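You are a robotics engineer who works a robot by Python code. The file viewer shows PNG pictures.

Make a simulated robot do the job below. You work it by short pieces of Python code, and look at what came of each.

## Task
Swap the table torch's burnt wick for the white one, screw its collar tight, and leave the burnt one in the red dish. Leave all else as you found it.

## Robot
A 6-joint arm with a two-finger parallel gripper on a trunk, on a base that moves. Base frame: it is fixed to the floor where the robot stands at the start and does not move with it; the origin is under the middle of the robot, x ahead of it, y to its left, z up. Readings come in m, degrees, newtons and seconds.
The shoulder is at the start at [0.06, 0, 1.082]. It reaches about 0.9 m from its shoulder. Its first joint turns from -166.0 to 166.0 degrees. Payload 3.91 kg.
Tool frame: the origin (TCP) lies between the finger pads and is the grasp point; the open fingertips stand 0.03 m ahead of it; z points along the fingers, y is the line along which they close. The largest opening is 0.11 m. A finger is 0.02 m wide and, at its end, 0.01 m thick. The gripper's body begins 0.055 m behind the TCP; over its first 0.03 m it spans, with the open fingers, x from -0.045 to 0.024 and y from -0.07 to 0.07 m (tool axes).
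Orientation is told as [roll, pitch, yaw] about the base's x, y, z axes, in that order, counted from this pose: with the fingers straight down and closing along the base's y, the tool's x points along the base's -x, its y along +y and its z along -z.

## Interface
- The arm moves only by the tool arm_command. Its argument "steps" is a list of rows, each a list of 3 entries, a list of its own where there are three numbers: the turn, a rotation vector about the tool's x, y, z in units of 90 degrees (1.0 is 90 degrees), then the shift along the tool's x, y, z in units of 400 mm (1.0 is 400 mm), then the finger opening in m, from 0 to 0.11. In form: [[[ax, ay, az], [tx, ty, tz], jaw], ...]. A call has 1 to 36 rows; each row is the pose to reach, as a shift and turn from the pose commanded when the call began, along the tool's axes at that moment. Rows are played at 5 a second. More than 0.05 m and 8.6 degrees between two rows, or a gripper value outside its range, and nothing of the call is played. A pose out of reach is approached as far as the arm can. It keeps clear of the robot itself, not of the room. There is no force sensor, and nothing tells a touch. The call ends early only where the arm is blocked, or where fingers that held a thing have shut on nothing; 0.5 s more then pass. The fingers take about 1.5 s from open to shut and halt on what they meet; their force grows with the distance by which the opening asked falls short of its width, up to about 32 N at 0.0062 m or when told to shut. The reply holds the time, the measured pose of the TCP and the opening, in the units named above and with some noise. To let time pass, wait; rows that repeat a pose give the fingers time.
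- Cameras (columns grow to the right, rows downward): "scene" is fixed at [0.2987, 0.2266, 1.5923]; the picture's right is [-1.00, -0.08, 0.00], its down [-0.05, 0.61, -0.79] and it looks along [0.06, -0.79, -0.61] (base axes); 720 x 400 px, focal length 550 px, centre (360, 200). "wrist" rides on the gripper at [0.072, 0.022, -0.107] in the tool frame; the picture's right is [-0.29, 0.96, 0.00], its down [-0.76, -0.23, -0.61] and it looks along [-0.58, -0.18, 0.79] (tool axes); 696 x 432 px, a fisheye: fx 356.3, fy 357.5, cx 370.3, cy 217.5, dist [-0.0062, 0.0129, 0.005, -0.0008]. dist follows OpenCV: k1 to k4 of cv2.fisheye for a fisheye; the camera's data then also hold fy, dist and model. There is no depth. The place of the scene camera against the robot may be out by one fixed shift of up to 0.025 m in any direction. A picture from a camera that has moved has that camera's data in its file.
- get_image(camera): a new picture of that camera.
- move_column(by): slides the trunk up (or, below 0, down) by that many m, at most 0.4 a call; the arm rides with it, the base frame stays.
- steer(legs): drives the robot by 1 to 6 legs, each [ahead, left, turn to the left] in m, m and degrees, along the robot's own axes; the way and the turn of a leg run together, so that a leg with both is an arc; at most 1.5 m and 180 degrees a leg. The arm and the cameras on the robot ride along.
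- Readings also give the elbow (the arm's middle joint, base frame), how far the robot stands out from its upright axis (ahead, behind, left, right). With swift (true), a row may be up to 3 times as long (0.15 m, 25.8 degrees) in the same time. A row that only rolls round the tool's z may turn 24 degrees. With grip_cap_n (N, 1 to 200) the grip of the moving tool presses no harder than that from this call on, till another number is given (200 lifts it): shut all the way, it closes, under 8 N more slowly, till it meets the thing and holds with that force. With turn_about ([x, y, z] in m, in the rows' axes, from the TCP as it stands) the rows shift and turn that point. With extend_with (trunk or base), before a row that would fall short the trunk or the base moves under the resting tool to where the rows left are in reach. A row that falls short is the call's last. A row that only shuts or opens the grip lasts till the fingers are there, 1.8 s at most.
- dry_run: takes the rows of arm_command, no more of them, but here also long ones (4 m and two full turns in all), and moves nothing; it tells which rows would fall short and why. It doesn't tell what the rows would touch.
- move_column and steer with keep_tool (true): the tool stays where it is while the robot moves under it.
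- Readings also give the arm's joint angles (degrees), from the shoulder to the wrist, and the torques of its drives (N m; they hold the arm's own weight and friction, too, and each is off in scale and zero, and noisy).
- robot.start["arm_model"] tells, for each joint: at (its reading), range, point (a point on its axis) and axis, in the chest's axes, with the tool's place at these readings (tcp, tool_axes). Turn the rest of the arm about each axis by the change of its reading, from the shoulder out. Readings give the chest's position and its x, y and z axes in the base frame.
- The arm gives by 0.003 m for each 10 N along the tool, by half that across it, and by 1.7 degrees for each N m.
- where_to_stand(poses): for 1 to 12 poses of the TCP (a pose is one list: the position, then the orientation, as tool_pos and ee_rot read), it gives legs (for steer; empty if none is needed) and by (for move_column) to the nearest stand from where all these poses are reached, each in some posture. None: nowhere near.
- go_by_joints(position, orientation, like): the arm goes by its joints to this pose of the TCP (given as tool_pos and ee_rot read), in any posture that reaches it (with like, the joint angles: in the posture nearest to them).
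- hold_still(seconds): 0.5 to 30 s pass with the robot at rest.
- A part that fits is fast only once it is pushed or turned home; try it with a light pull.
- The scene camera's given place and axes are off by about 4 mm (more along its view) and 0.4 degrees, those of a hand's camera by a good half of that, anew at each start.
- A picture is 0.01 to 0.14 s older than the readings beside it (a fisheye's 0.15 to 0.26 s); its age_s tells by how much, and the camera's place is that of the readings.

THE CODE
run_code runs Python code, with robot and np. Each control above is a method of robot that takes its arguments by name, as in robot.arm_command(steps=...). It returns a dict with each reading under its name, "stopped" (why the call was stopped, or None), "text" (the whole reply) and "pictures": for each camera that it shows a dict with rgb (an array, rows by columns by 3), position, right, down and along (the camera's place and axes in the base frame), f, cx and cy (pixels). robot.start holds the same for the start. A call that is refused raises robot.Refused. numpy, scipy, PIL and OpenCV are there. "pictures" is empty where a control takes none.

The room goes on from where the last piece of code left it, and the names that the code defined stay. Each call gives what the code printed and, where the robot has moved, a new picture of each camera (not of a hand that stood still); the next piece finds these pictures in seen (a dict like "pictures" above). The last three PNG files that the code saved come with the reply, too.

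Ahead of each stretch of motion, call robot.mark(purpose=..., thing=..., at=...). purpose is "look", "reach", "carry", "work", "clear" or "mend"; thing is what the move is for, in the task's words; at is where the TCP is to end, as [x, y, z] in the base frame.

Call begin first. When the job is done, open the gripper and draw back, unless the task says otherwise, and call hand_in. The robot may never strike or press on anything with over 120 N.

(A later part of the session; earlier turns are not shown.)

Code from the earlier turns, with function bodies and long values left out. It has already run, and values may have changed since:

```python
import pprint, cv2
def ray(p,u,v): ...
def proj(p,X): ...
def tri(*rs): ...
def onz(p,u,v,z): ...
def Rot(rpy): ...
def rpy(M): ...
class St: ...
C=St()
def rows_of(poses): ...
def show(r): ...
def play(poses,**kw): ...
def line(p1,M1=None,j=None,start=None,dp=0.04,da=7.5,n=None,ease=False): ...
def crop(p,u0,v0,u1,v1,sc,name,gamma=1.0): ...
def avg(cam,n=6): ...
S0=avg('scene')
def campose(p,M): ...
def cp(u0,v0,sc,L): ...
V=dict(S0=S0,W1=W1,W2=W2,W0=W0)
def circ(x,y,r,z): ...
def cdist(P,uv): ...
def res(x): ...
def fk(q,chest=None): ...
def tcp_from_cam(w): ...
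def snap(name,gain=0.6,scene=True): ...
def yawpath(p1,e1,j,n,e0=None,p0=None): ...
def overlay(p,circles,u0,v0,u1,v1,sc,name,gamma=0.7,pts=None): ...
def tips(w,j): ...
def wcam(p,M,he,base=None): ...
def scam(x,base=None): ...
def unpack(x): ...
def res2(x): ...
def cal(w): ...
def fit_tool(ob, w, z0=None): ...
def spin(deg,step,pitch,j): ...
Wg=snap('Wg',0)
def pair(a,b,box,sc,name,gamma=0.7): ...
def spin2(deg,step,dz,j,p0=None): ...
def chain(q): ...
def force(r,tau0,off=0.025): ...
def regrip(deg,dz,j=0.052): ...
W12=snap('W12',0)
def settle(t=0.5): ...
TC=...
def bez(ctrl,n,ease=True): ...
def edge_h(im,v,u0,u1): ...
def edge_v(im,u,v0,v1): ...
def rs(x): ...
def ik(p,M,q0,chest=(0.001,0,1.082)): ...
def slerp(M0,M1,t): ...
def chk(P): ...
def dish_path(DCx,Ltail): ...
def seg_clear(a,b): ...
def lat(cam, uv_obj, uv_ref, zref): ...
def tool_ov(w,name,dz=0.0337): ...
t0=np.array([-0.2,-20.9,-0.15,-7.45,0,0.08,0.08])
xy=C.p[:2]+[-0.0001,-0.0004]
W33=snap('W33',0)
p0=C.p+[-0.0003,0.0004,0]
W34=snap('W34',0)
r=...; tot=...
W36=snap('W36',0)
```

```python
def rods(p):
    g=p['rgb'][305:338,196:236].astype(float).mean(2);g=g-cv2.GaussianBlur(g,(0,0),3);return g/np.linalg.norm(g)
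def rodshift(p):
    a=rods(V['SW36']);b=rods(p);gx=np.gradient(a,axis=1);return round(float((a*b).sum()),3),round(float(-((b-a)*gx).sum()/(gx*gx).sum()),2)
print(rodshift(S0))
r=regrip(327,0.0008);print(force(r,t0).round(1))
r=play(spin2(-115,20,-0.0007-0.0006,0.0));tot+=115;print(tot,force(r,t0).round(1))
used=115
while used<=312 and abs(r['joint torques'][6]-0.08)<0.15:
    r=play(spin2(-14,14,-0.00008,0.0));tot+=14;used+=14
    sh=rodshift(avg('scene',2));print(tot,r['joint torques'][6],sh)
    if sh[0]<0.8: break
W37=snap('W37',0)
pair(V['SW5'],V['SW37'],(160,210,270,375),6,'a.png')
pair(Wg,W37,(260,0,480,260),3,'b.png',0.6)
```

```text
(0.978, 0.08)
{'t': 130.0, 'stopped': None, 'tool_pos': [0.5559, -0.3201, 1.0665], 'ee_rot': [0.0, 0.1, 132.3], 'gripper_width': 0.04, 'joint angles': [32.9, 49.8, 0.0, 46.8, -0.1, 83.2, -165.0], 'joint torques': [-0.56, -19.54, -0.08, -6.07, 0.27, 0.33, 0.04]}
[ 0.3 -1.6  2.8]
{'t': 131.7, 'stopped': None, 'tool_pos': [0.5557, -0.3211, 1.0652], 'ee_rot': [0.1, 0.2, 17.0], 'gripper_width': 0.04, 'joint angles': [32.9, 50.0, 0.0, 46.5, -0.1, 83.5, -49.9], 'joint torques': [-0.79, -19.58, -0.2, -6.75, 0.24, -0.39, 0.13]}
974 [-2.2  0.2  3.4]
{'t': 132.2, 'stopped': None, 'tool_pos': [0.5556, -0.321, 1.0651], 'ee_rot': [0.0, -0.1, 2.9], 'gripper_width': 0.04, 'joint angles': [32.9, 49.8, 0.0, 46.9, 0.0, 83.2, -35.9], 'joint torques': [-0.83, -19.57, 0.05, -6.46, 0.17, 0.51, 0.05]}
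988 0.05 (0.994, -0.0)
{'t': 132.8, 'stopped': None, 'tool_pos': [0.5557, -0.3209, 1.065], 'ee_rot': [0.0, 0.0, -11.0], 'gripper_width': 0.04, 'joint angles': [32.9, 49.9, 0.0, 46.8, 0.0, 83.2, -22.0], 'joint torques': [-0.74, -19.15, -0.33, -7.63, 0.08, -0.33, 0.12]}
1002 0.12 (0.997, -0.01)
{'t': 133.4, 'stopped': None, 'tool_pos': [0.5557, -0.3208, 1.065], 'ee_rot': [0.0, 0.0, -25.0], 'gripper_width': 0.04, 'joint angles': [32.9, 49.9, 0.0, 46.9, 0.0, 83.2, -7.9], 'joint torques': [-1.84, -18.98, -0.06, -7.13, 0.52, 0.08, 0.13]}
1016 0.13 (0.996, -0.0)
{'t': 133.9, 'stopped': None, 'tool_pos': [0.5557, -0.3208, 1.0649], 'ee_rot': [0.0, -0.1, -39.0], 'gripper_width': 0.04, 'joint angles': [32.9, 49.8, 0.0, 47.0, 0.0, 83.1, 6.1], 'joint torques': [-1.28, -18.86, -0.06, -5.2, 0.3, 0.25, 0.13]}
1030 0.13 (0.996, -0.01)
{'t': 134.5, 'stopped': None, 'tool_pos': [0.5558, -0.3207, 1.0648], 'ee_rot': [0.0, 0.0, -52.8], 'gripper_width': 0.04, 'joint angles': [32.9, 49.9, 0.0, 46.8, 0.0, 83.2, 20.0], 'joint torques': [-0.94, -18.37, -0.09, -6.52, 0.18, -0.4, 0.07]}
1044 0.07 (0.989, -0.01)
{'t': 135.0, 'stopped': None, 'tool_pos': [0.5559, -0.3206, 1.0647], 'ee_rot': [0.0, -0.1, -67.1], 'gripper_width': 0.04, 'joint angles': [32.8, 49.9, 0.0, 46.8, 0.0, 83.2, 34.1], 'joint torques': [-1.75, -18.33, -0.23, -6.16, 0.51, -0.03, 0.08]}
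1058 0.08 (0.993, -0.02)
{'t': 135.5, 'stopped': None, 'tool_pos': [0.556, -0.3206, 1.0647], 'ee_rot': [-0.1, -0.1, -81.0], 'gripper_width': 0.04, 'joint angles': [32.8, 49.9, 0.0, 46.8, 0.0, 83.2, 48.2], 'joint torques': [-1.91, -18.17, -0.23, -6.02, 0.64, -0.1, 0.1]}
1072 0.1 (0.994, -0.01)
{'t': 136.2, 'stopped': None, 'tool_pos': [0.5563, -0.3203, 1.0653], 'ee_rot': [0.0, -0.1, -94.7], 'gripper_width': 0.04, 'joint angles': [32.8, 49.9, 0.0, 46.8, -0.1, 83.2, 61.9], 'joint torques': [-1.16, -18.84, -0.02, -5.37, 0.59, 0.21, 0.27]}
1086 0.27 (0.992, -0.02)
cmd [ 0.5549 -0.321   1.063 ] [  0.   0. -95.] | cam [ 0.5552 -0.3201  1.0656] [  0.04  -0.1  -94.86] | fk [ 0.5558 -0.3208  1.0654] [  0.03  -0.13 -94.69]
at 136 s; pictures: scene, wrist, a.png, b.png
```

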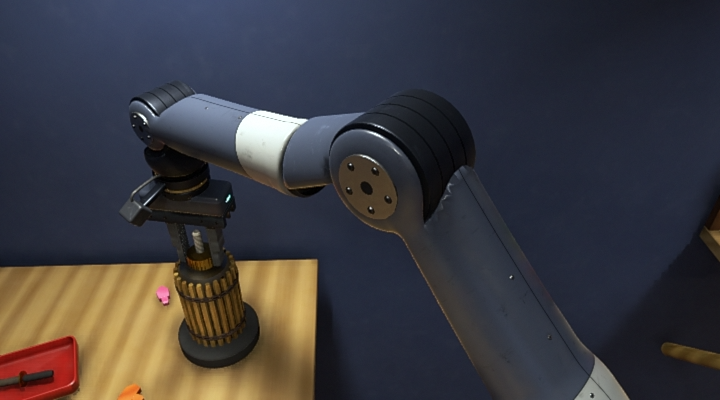

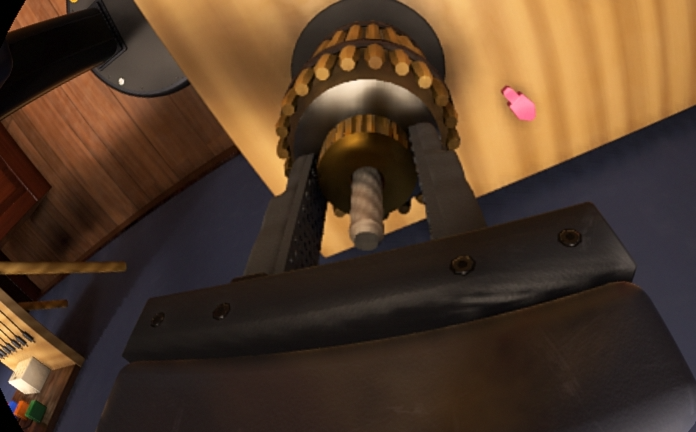

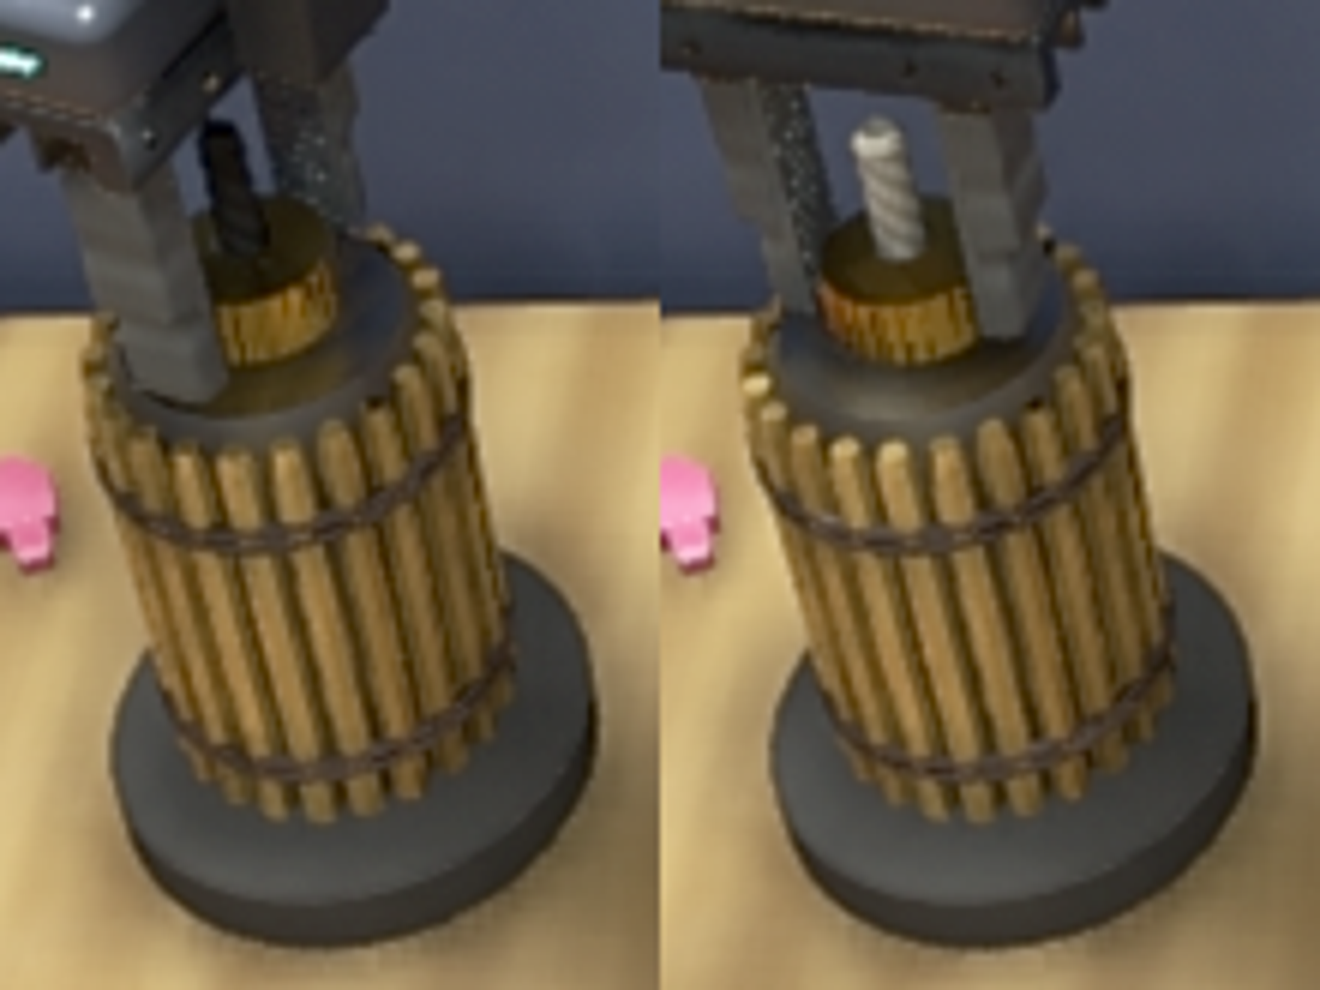

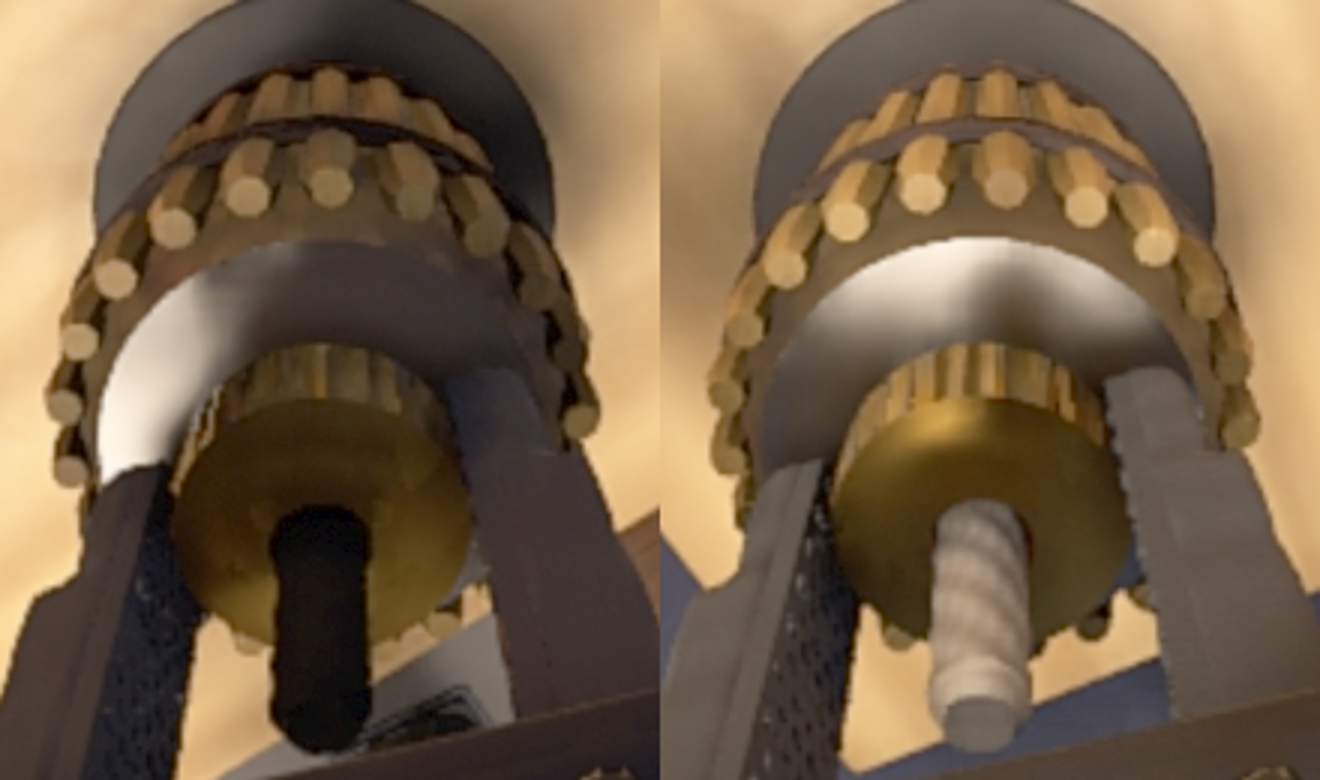

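```python
prev=0.27
for k in range(4):
    r=play(spin2(-5,5,-0.00003,0.0));tot+=5;used+=5
    sh=rodshift(avg('scene',2));tq=r['joint torques'][6];print(tot,tq,sh)
    if sh[0]<0.9 or abs(sh[1])>0.5 or tq>1.0 or (k>=1 and tq<prev+0.04): break
    prev=tq
settle();W38=snap('W38',0);print(rodshift(V['SW38']))
pair(V['SW37'],V['SW38'],(160,210,270,375),6,'a.png')
pair(W37,W38,(290,40,450,200),4,'b.png',0.7)
```

```text
{'t': 136.8, 'stopped': None, 'tool_pos': [0.5563, -0.3203, 1.0653], 'ee_rot': [-0.1, -0.1, -99.4], 'gripper_width': 0.04, 'joint angles': [32.8, 49.9, 0.0, 46.8, -0.1, 83.2, 66.6], 'joint torques': [-1.71, -18.62, -0.27, -5.69, 0.73, -0.36, 0.44]}
1091 0.44 (0.991, -0.03)
{'t': 137.3, 'stopped': None, 'tool_pos': [0.5564, -0.3198, 1.0652], 'ee_rot': [0.1, -0.3, -104.1], 'gripper_width': 0.0402, 'joint angles': [32.8, 49.9, 0.0, 46.9, -0.2, 83.1, 71.4], 'joint torques': [-1.61, -18.7, -0.07, -6.06, 0.52, -0.18, 0.61]}
1096 0.61 (0.989, -0.05)
{'t': 137.9, 'stopped': None, 'tool_pos': [0.5573, -0.3209, 1.0646], 'ee_rot': [0.1, -0.3, -109.3], 'gripper_width': 0.0403, 'joint angles': [32.8, 49.9, 0.0, 46.9, -0.2, 83.2, 76.5], 'joint torques': [0.27, -19.68, -0.17, -6.66, 0.12, 0.11, 0.52]}
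1101 0.52 (0.989, -0.05)
{'t': 138.4, 'stopped': None, 'tool_pos': [0.5573, -0.3209, 1.0646], 'ee_rot': [0.0, -0.3, -109.4], 'gripper_width': 0.0402, 'joint angles': [32.8, 49.9, 0.0, 46.9, -0.2, 83.2, 76.6], 'joint torques': [0.59, -19.7, -0.17, -6.43, -0.06, 0.12, 0.42]}
cmd [ 0.5549 -0.321   1.0629] [   0.    0. -110.] | cam [ 0.5544 -0.3193  1.0646] [  -0.06   -0.2  -109.4 ] | fk [ 0.5557 -0.3206  1.0648] [  -0.06   -0.19 -109.38]
(0.989, -0.05)
at 138 s; pictures: scene, wrist, a.png, b.png
```

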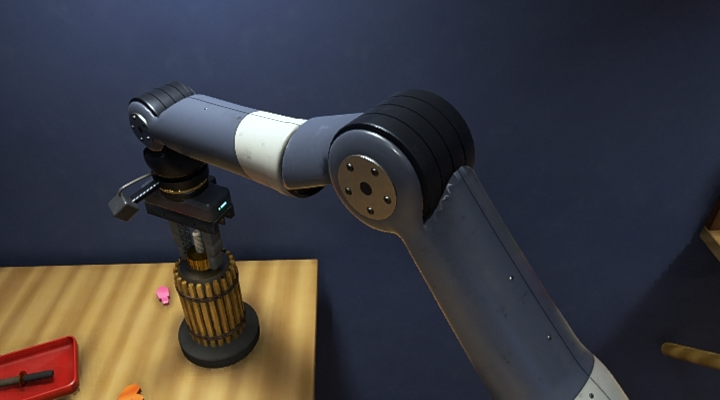

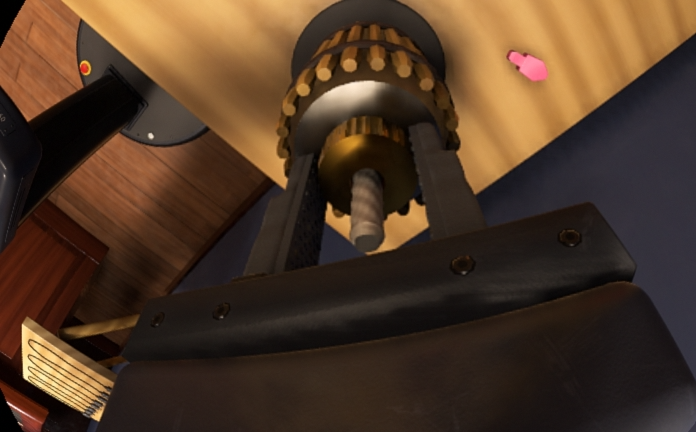

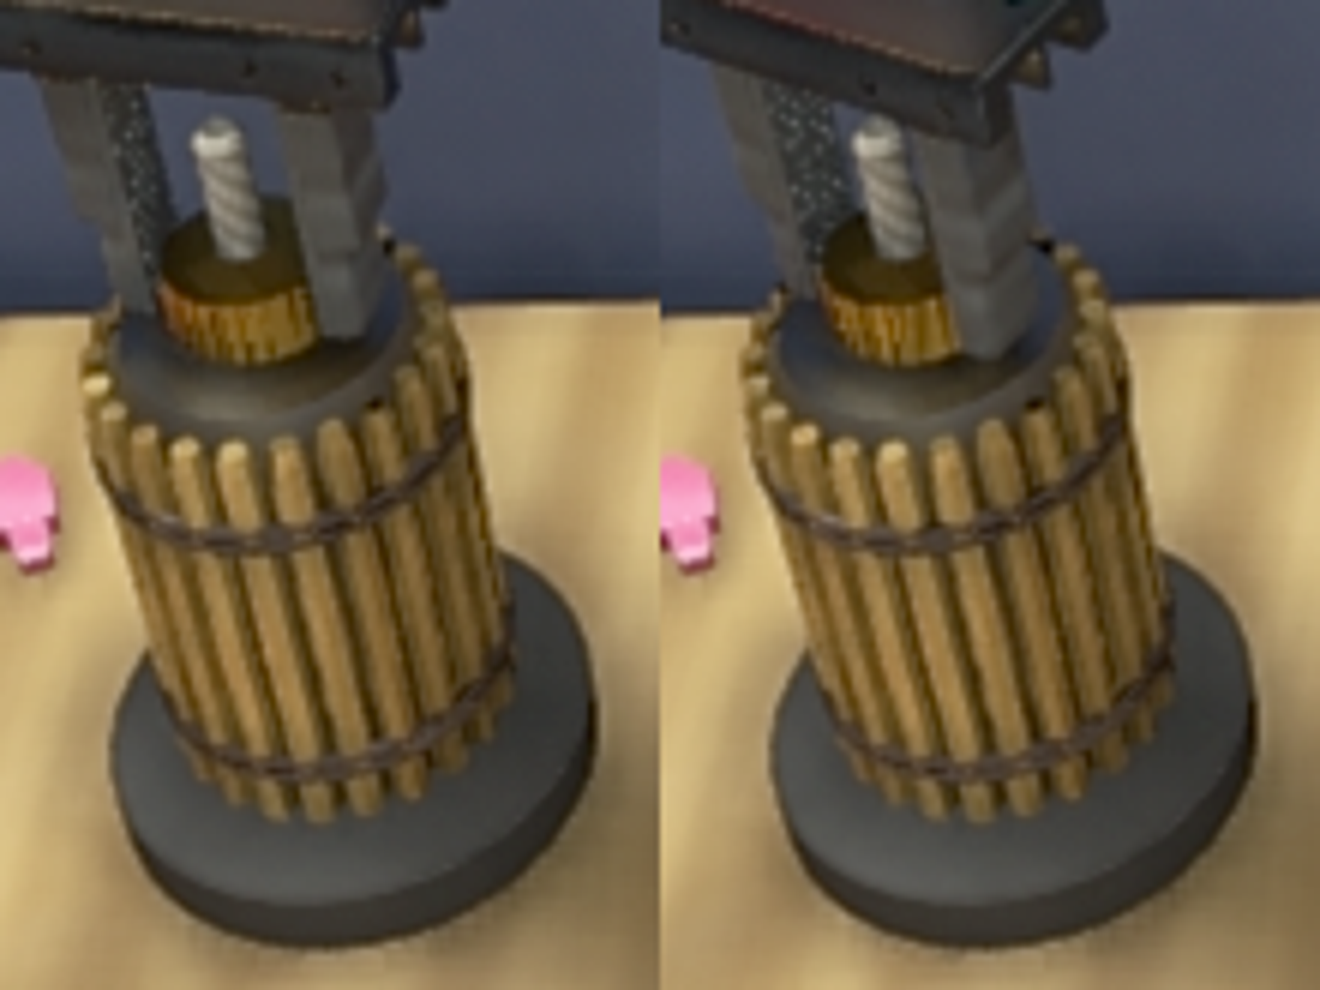

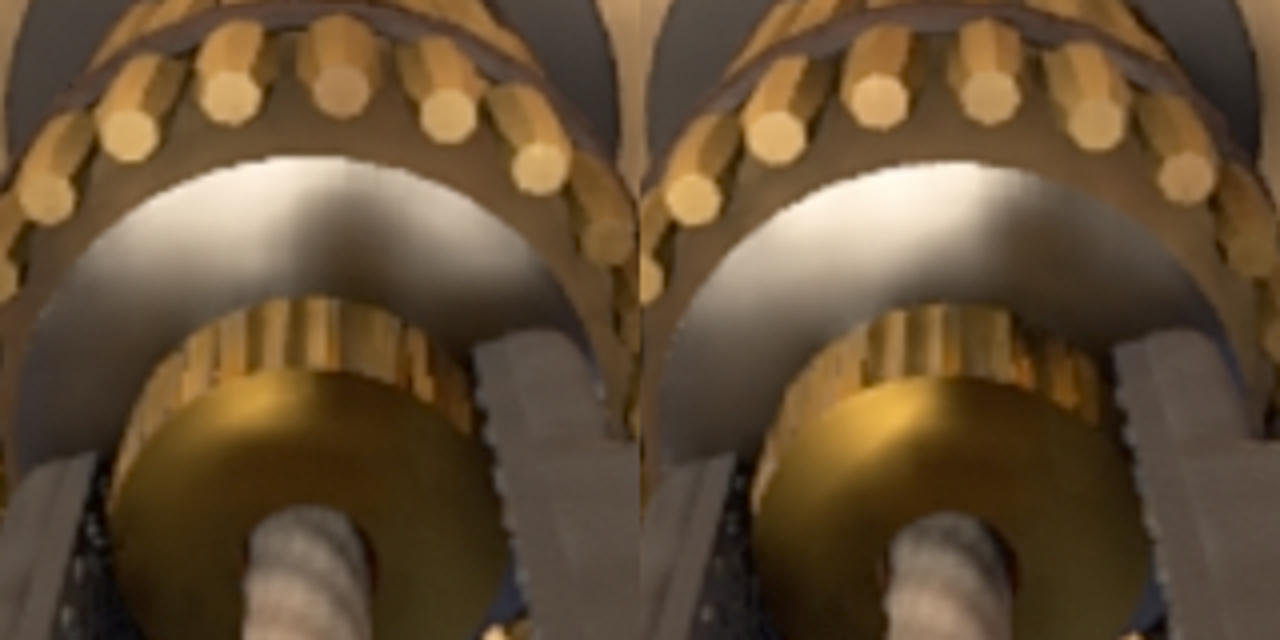

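```python
r=play(spin2(-10,5,-0.00003,0.0));tot+=10
W39=snap('W39',0);print(r['joint torques'][6],rodshift(V['SW39']),force(r,t0).round(1))
pair(V['SW38'],V['SW39'],(180,225,225,280),14,'a.png')
```

```text
{'t': 139.1, 'stopped': None, 'tool_pos': [0.5563, -0.321, 1.0648], 'ee_rot': [0.0, 0.0, -119.6], 'gripper_width': 0.0398, 'joint angles': [32.9, 49.9, 0.0, 46.9, 0.0, 83.1, 86.7], 'joint torques': [-0.07, -19.99, -0.04, -6.29, 0.13, -0.24, 0.32]}
cmd [ 0.5549 -0.321   1.0628] [   0.    0. -120.] | cam [ 0.5527 -0.3211  1.0643] [  -0.02   -0.09 -119.61] | fk [ 0.5557 -0.3212  1.0648] [   0.09   -0.01 -119.6 ]
0.32 (0.989, -0.05) [-1.3  0.2  3.6]
at 139 s; pictures: scene, wrist, a.png
```

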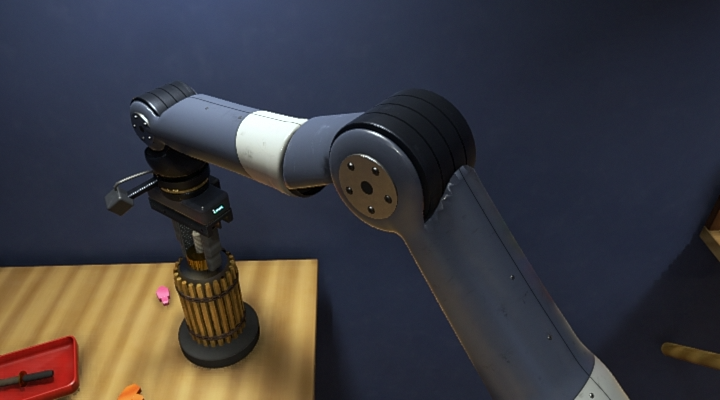

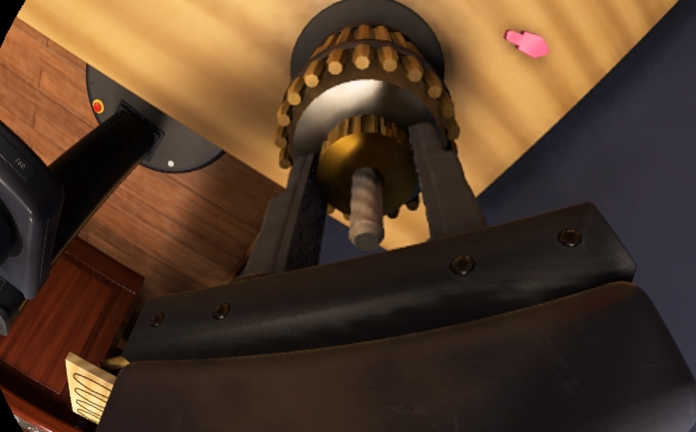

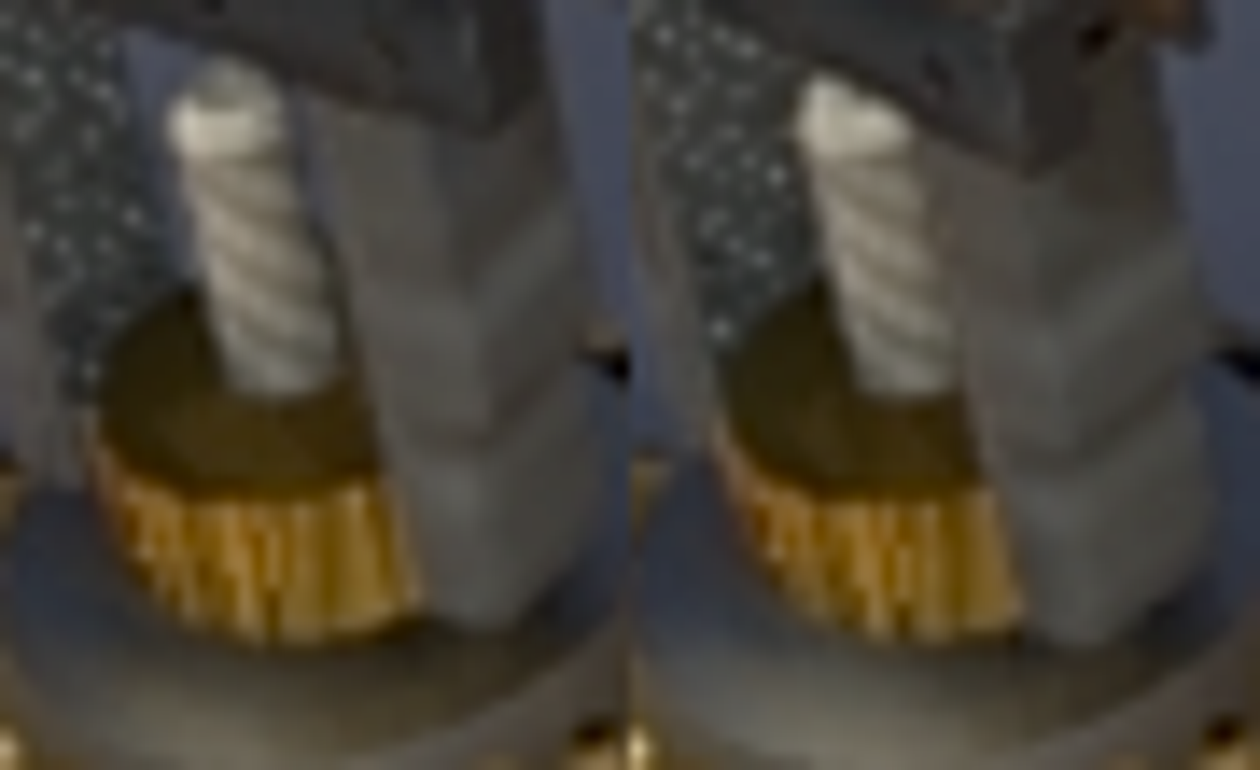

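```python
end=[0.48,-0.25,1.22]
robot.mark(purpose="clear",thing="torch's collar",at=end)
p=C.p.copy()
P=[(p,C.R,0.062),(p+[0,0,0.015],C.R,0.07),(p+[0,0,0.045],C.R,0.08),(p+[0,0,0.075],C.R,0.09)]
pts_,sN=bez([p+[0,0,0.075],p+[0,0,0.14],end],7)
P+=[(q_,Rot([0,0,-120+56*(k+1)/7]),0.11) for k,q_ in enumerate(pts_)]
r=play(P);settle();W40=snap('W40',0)
pair(S0,V['SW40'],(0,210,280,400),2.5,'a.png',0.9)
pair(S0,V['SW40'],(170,222,240,292),10,'b.png',0.8)
crop(W40,200,0,696,260,2.8,'c.png',0.9)
```

```text
{'t': 142.2, 'stopped': None, 'tool_pos': [0.4805, -0.2499, 1.2202], 'ee_rot': [-0.1, -0.1, -64.1], 'gripper_width': 0.1096, 'joint angles': [30.6, 29.1, 0.0, 53.9, -0.1, 97.0, 33.3], 'joint torques': [0.31, -14.97, -0.31, -7.78, 0.12, 0.16, 0.04]}
{'t': 142.7, 'stopped': None, 'tool_pos': [0.4811, -0.25, 1.2226], 'ee_rot': [0.1, -0.2, -64.1], 'gripper_width': 0.1096, 'joint angles': [30.7, 29.1, 0.0, 53.7, 0.0, 97.0, 33.3], 'joint torques': [-0.26, -14.84, -0.15, -7.66, 0.01, 0.1, 0.12]}
cmd [ 0.48 -0.25  1.22] [  0.   0. -64.] | cam [ 0.4791 -0.2499  1.2219] [  0.06  -0.08 -64.02] | fk [ 0.4806 -0.2502  1.222 ] [  0.1   -0.16 -64.  ]
at 143 s; pictures: scene, wrist, a.png, b.png, c.png
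```

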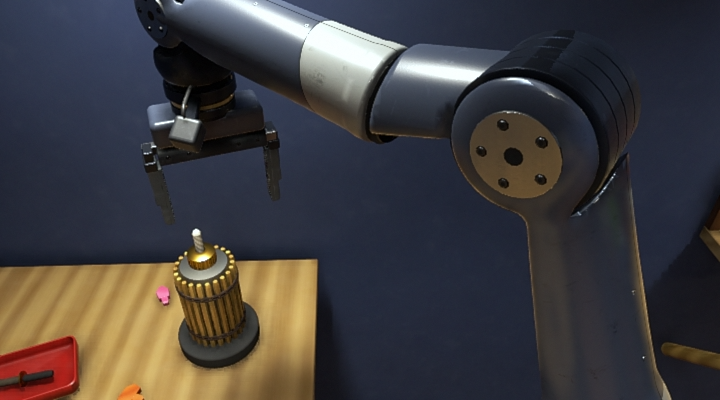

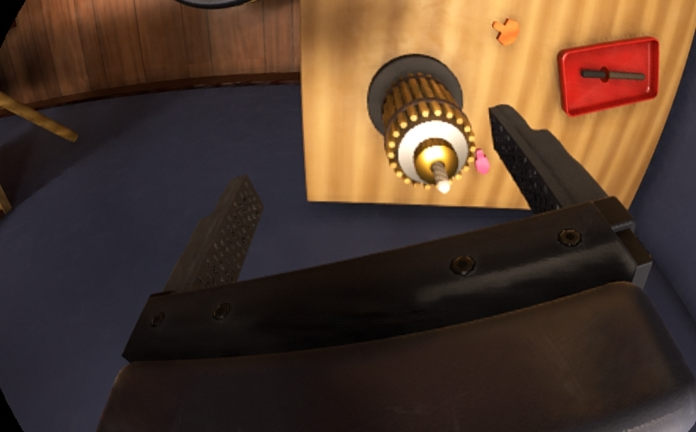

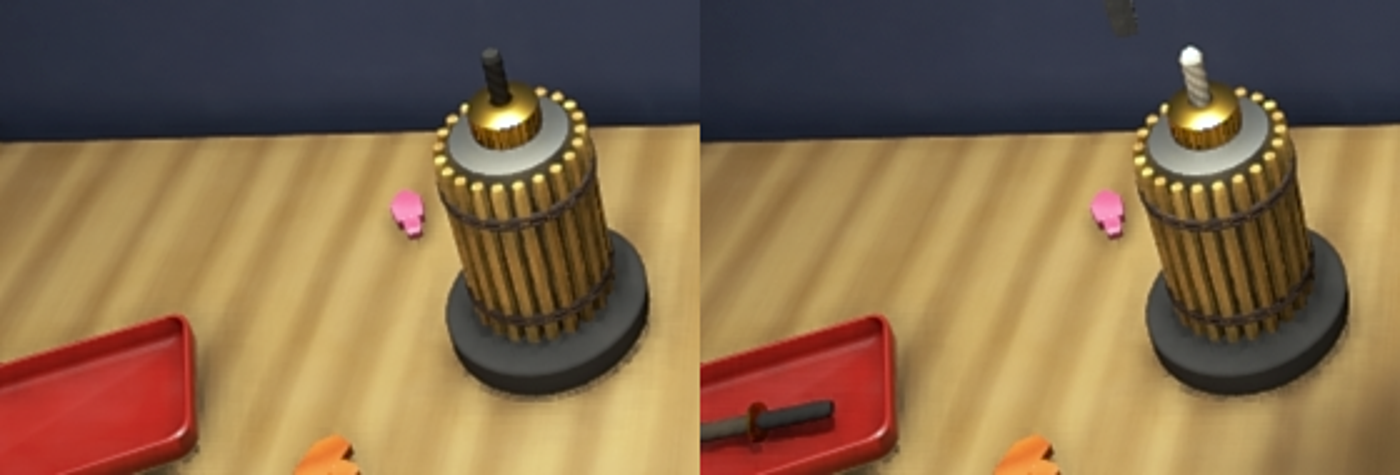

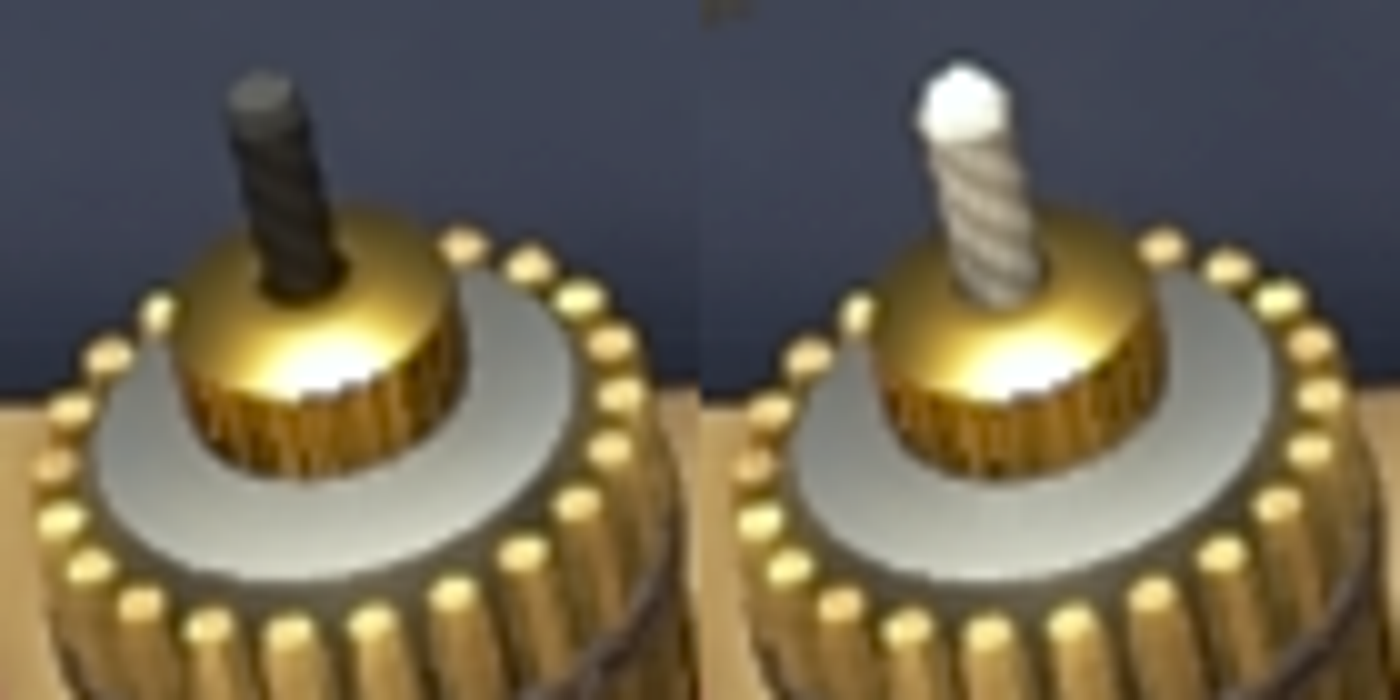

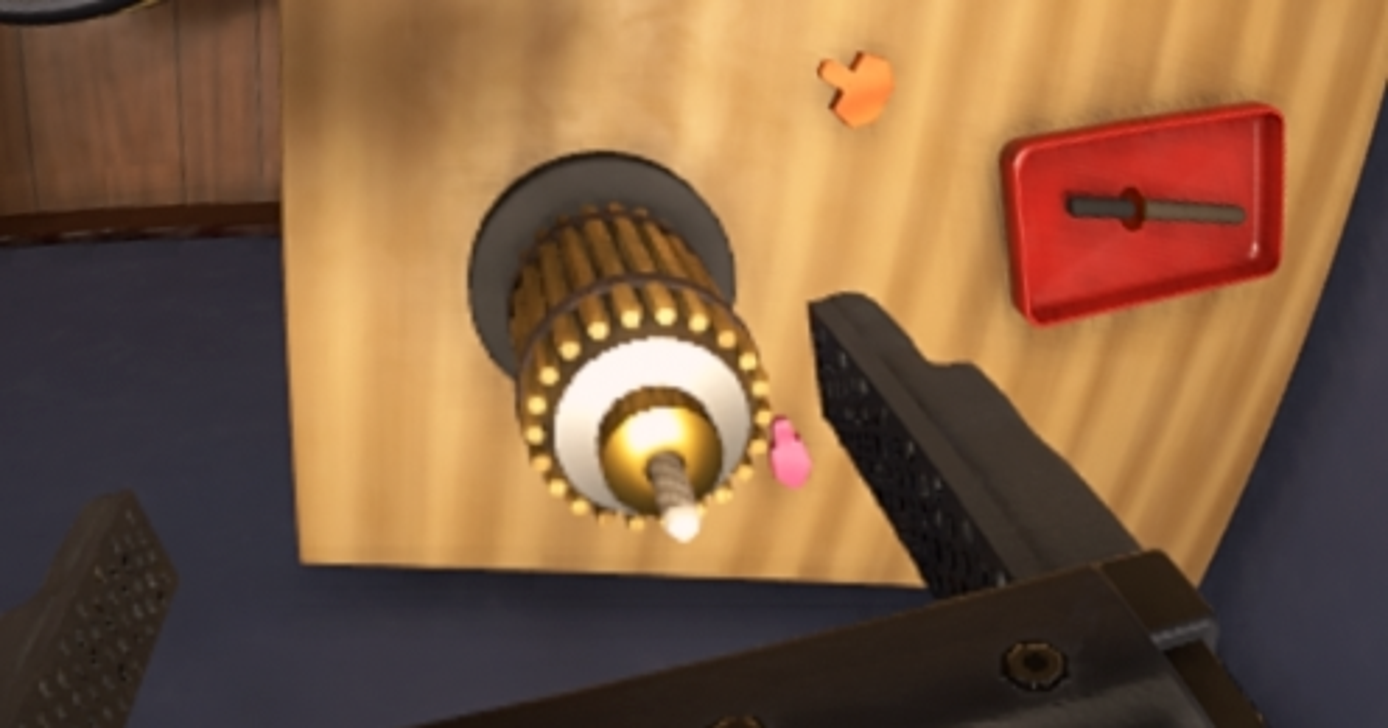

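Request:
hand_in()

```text
Handed in.
```

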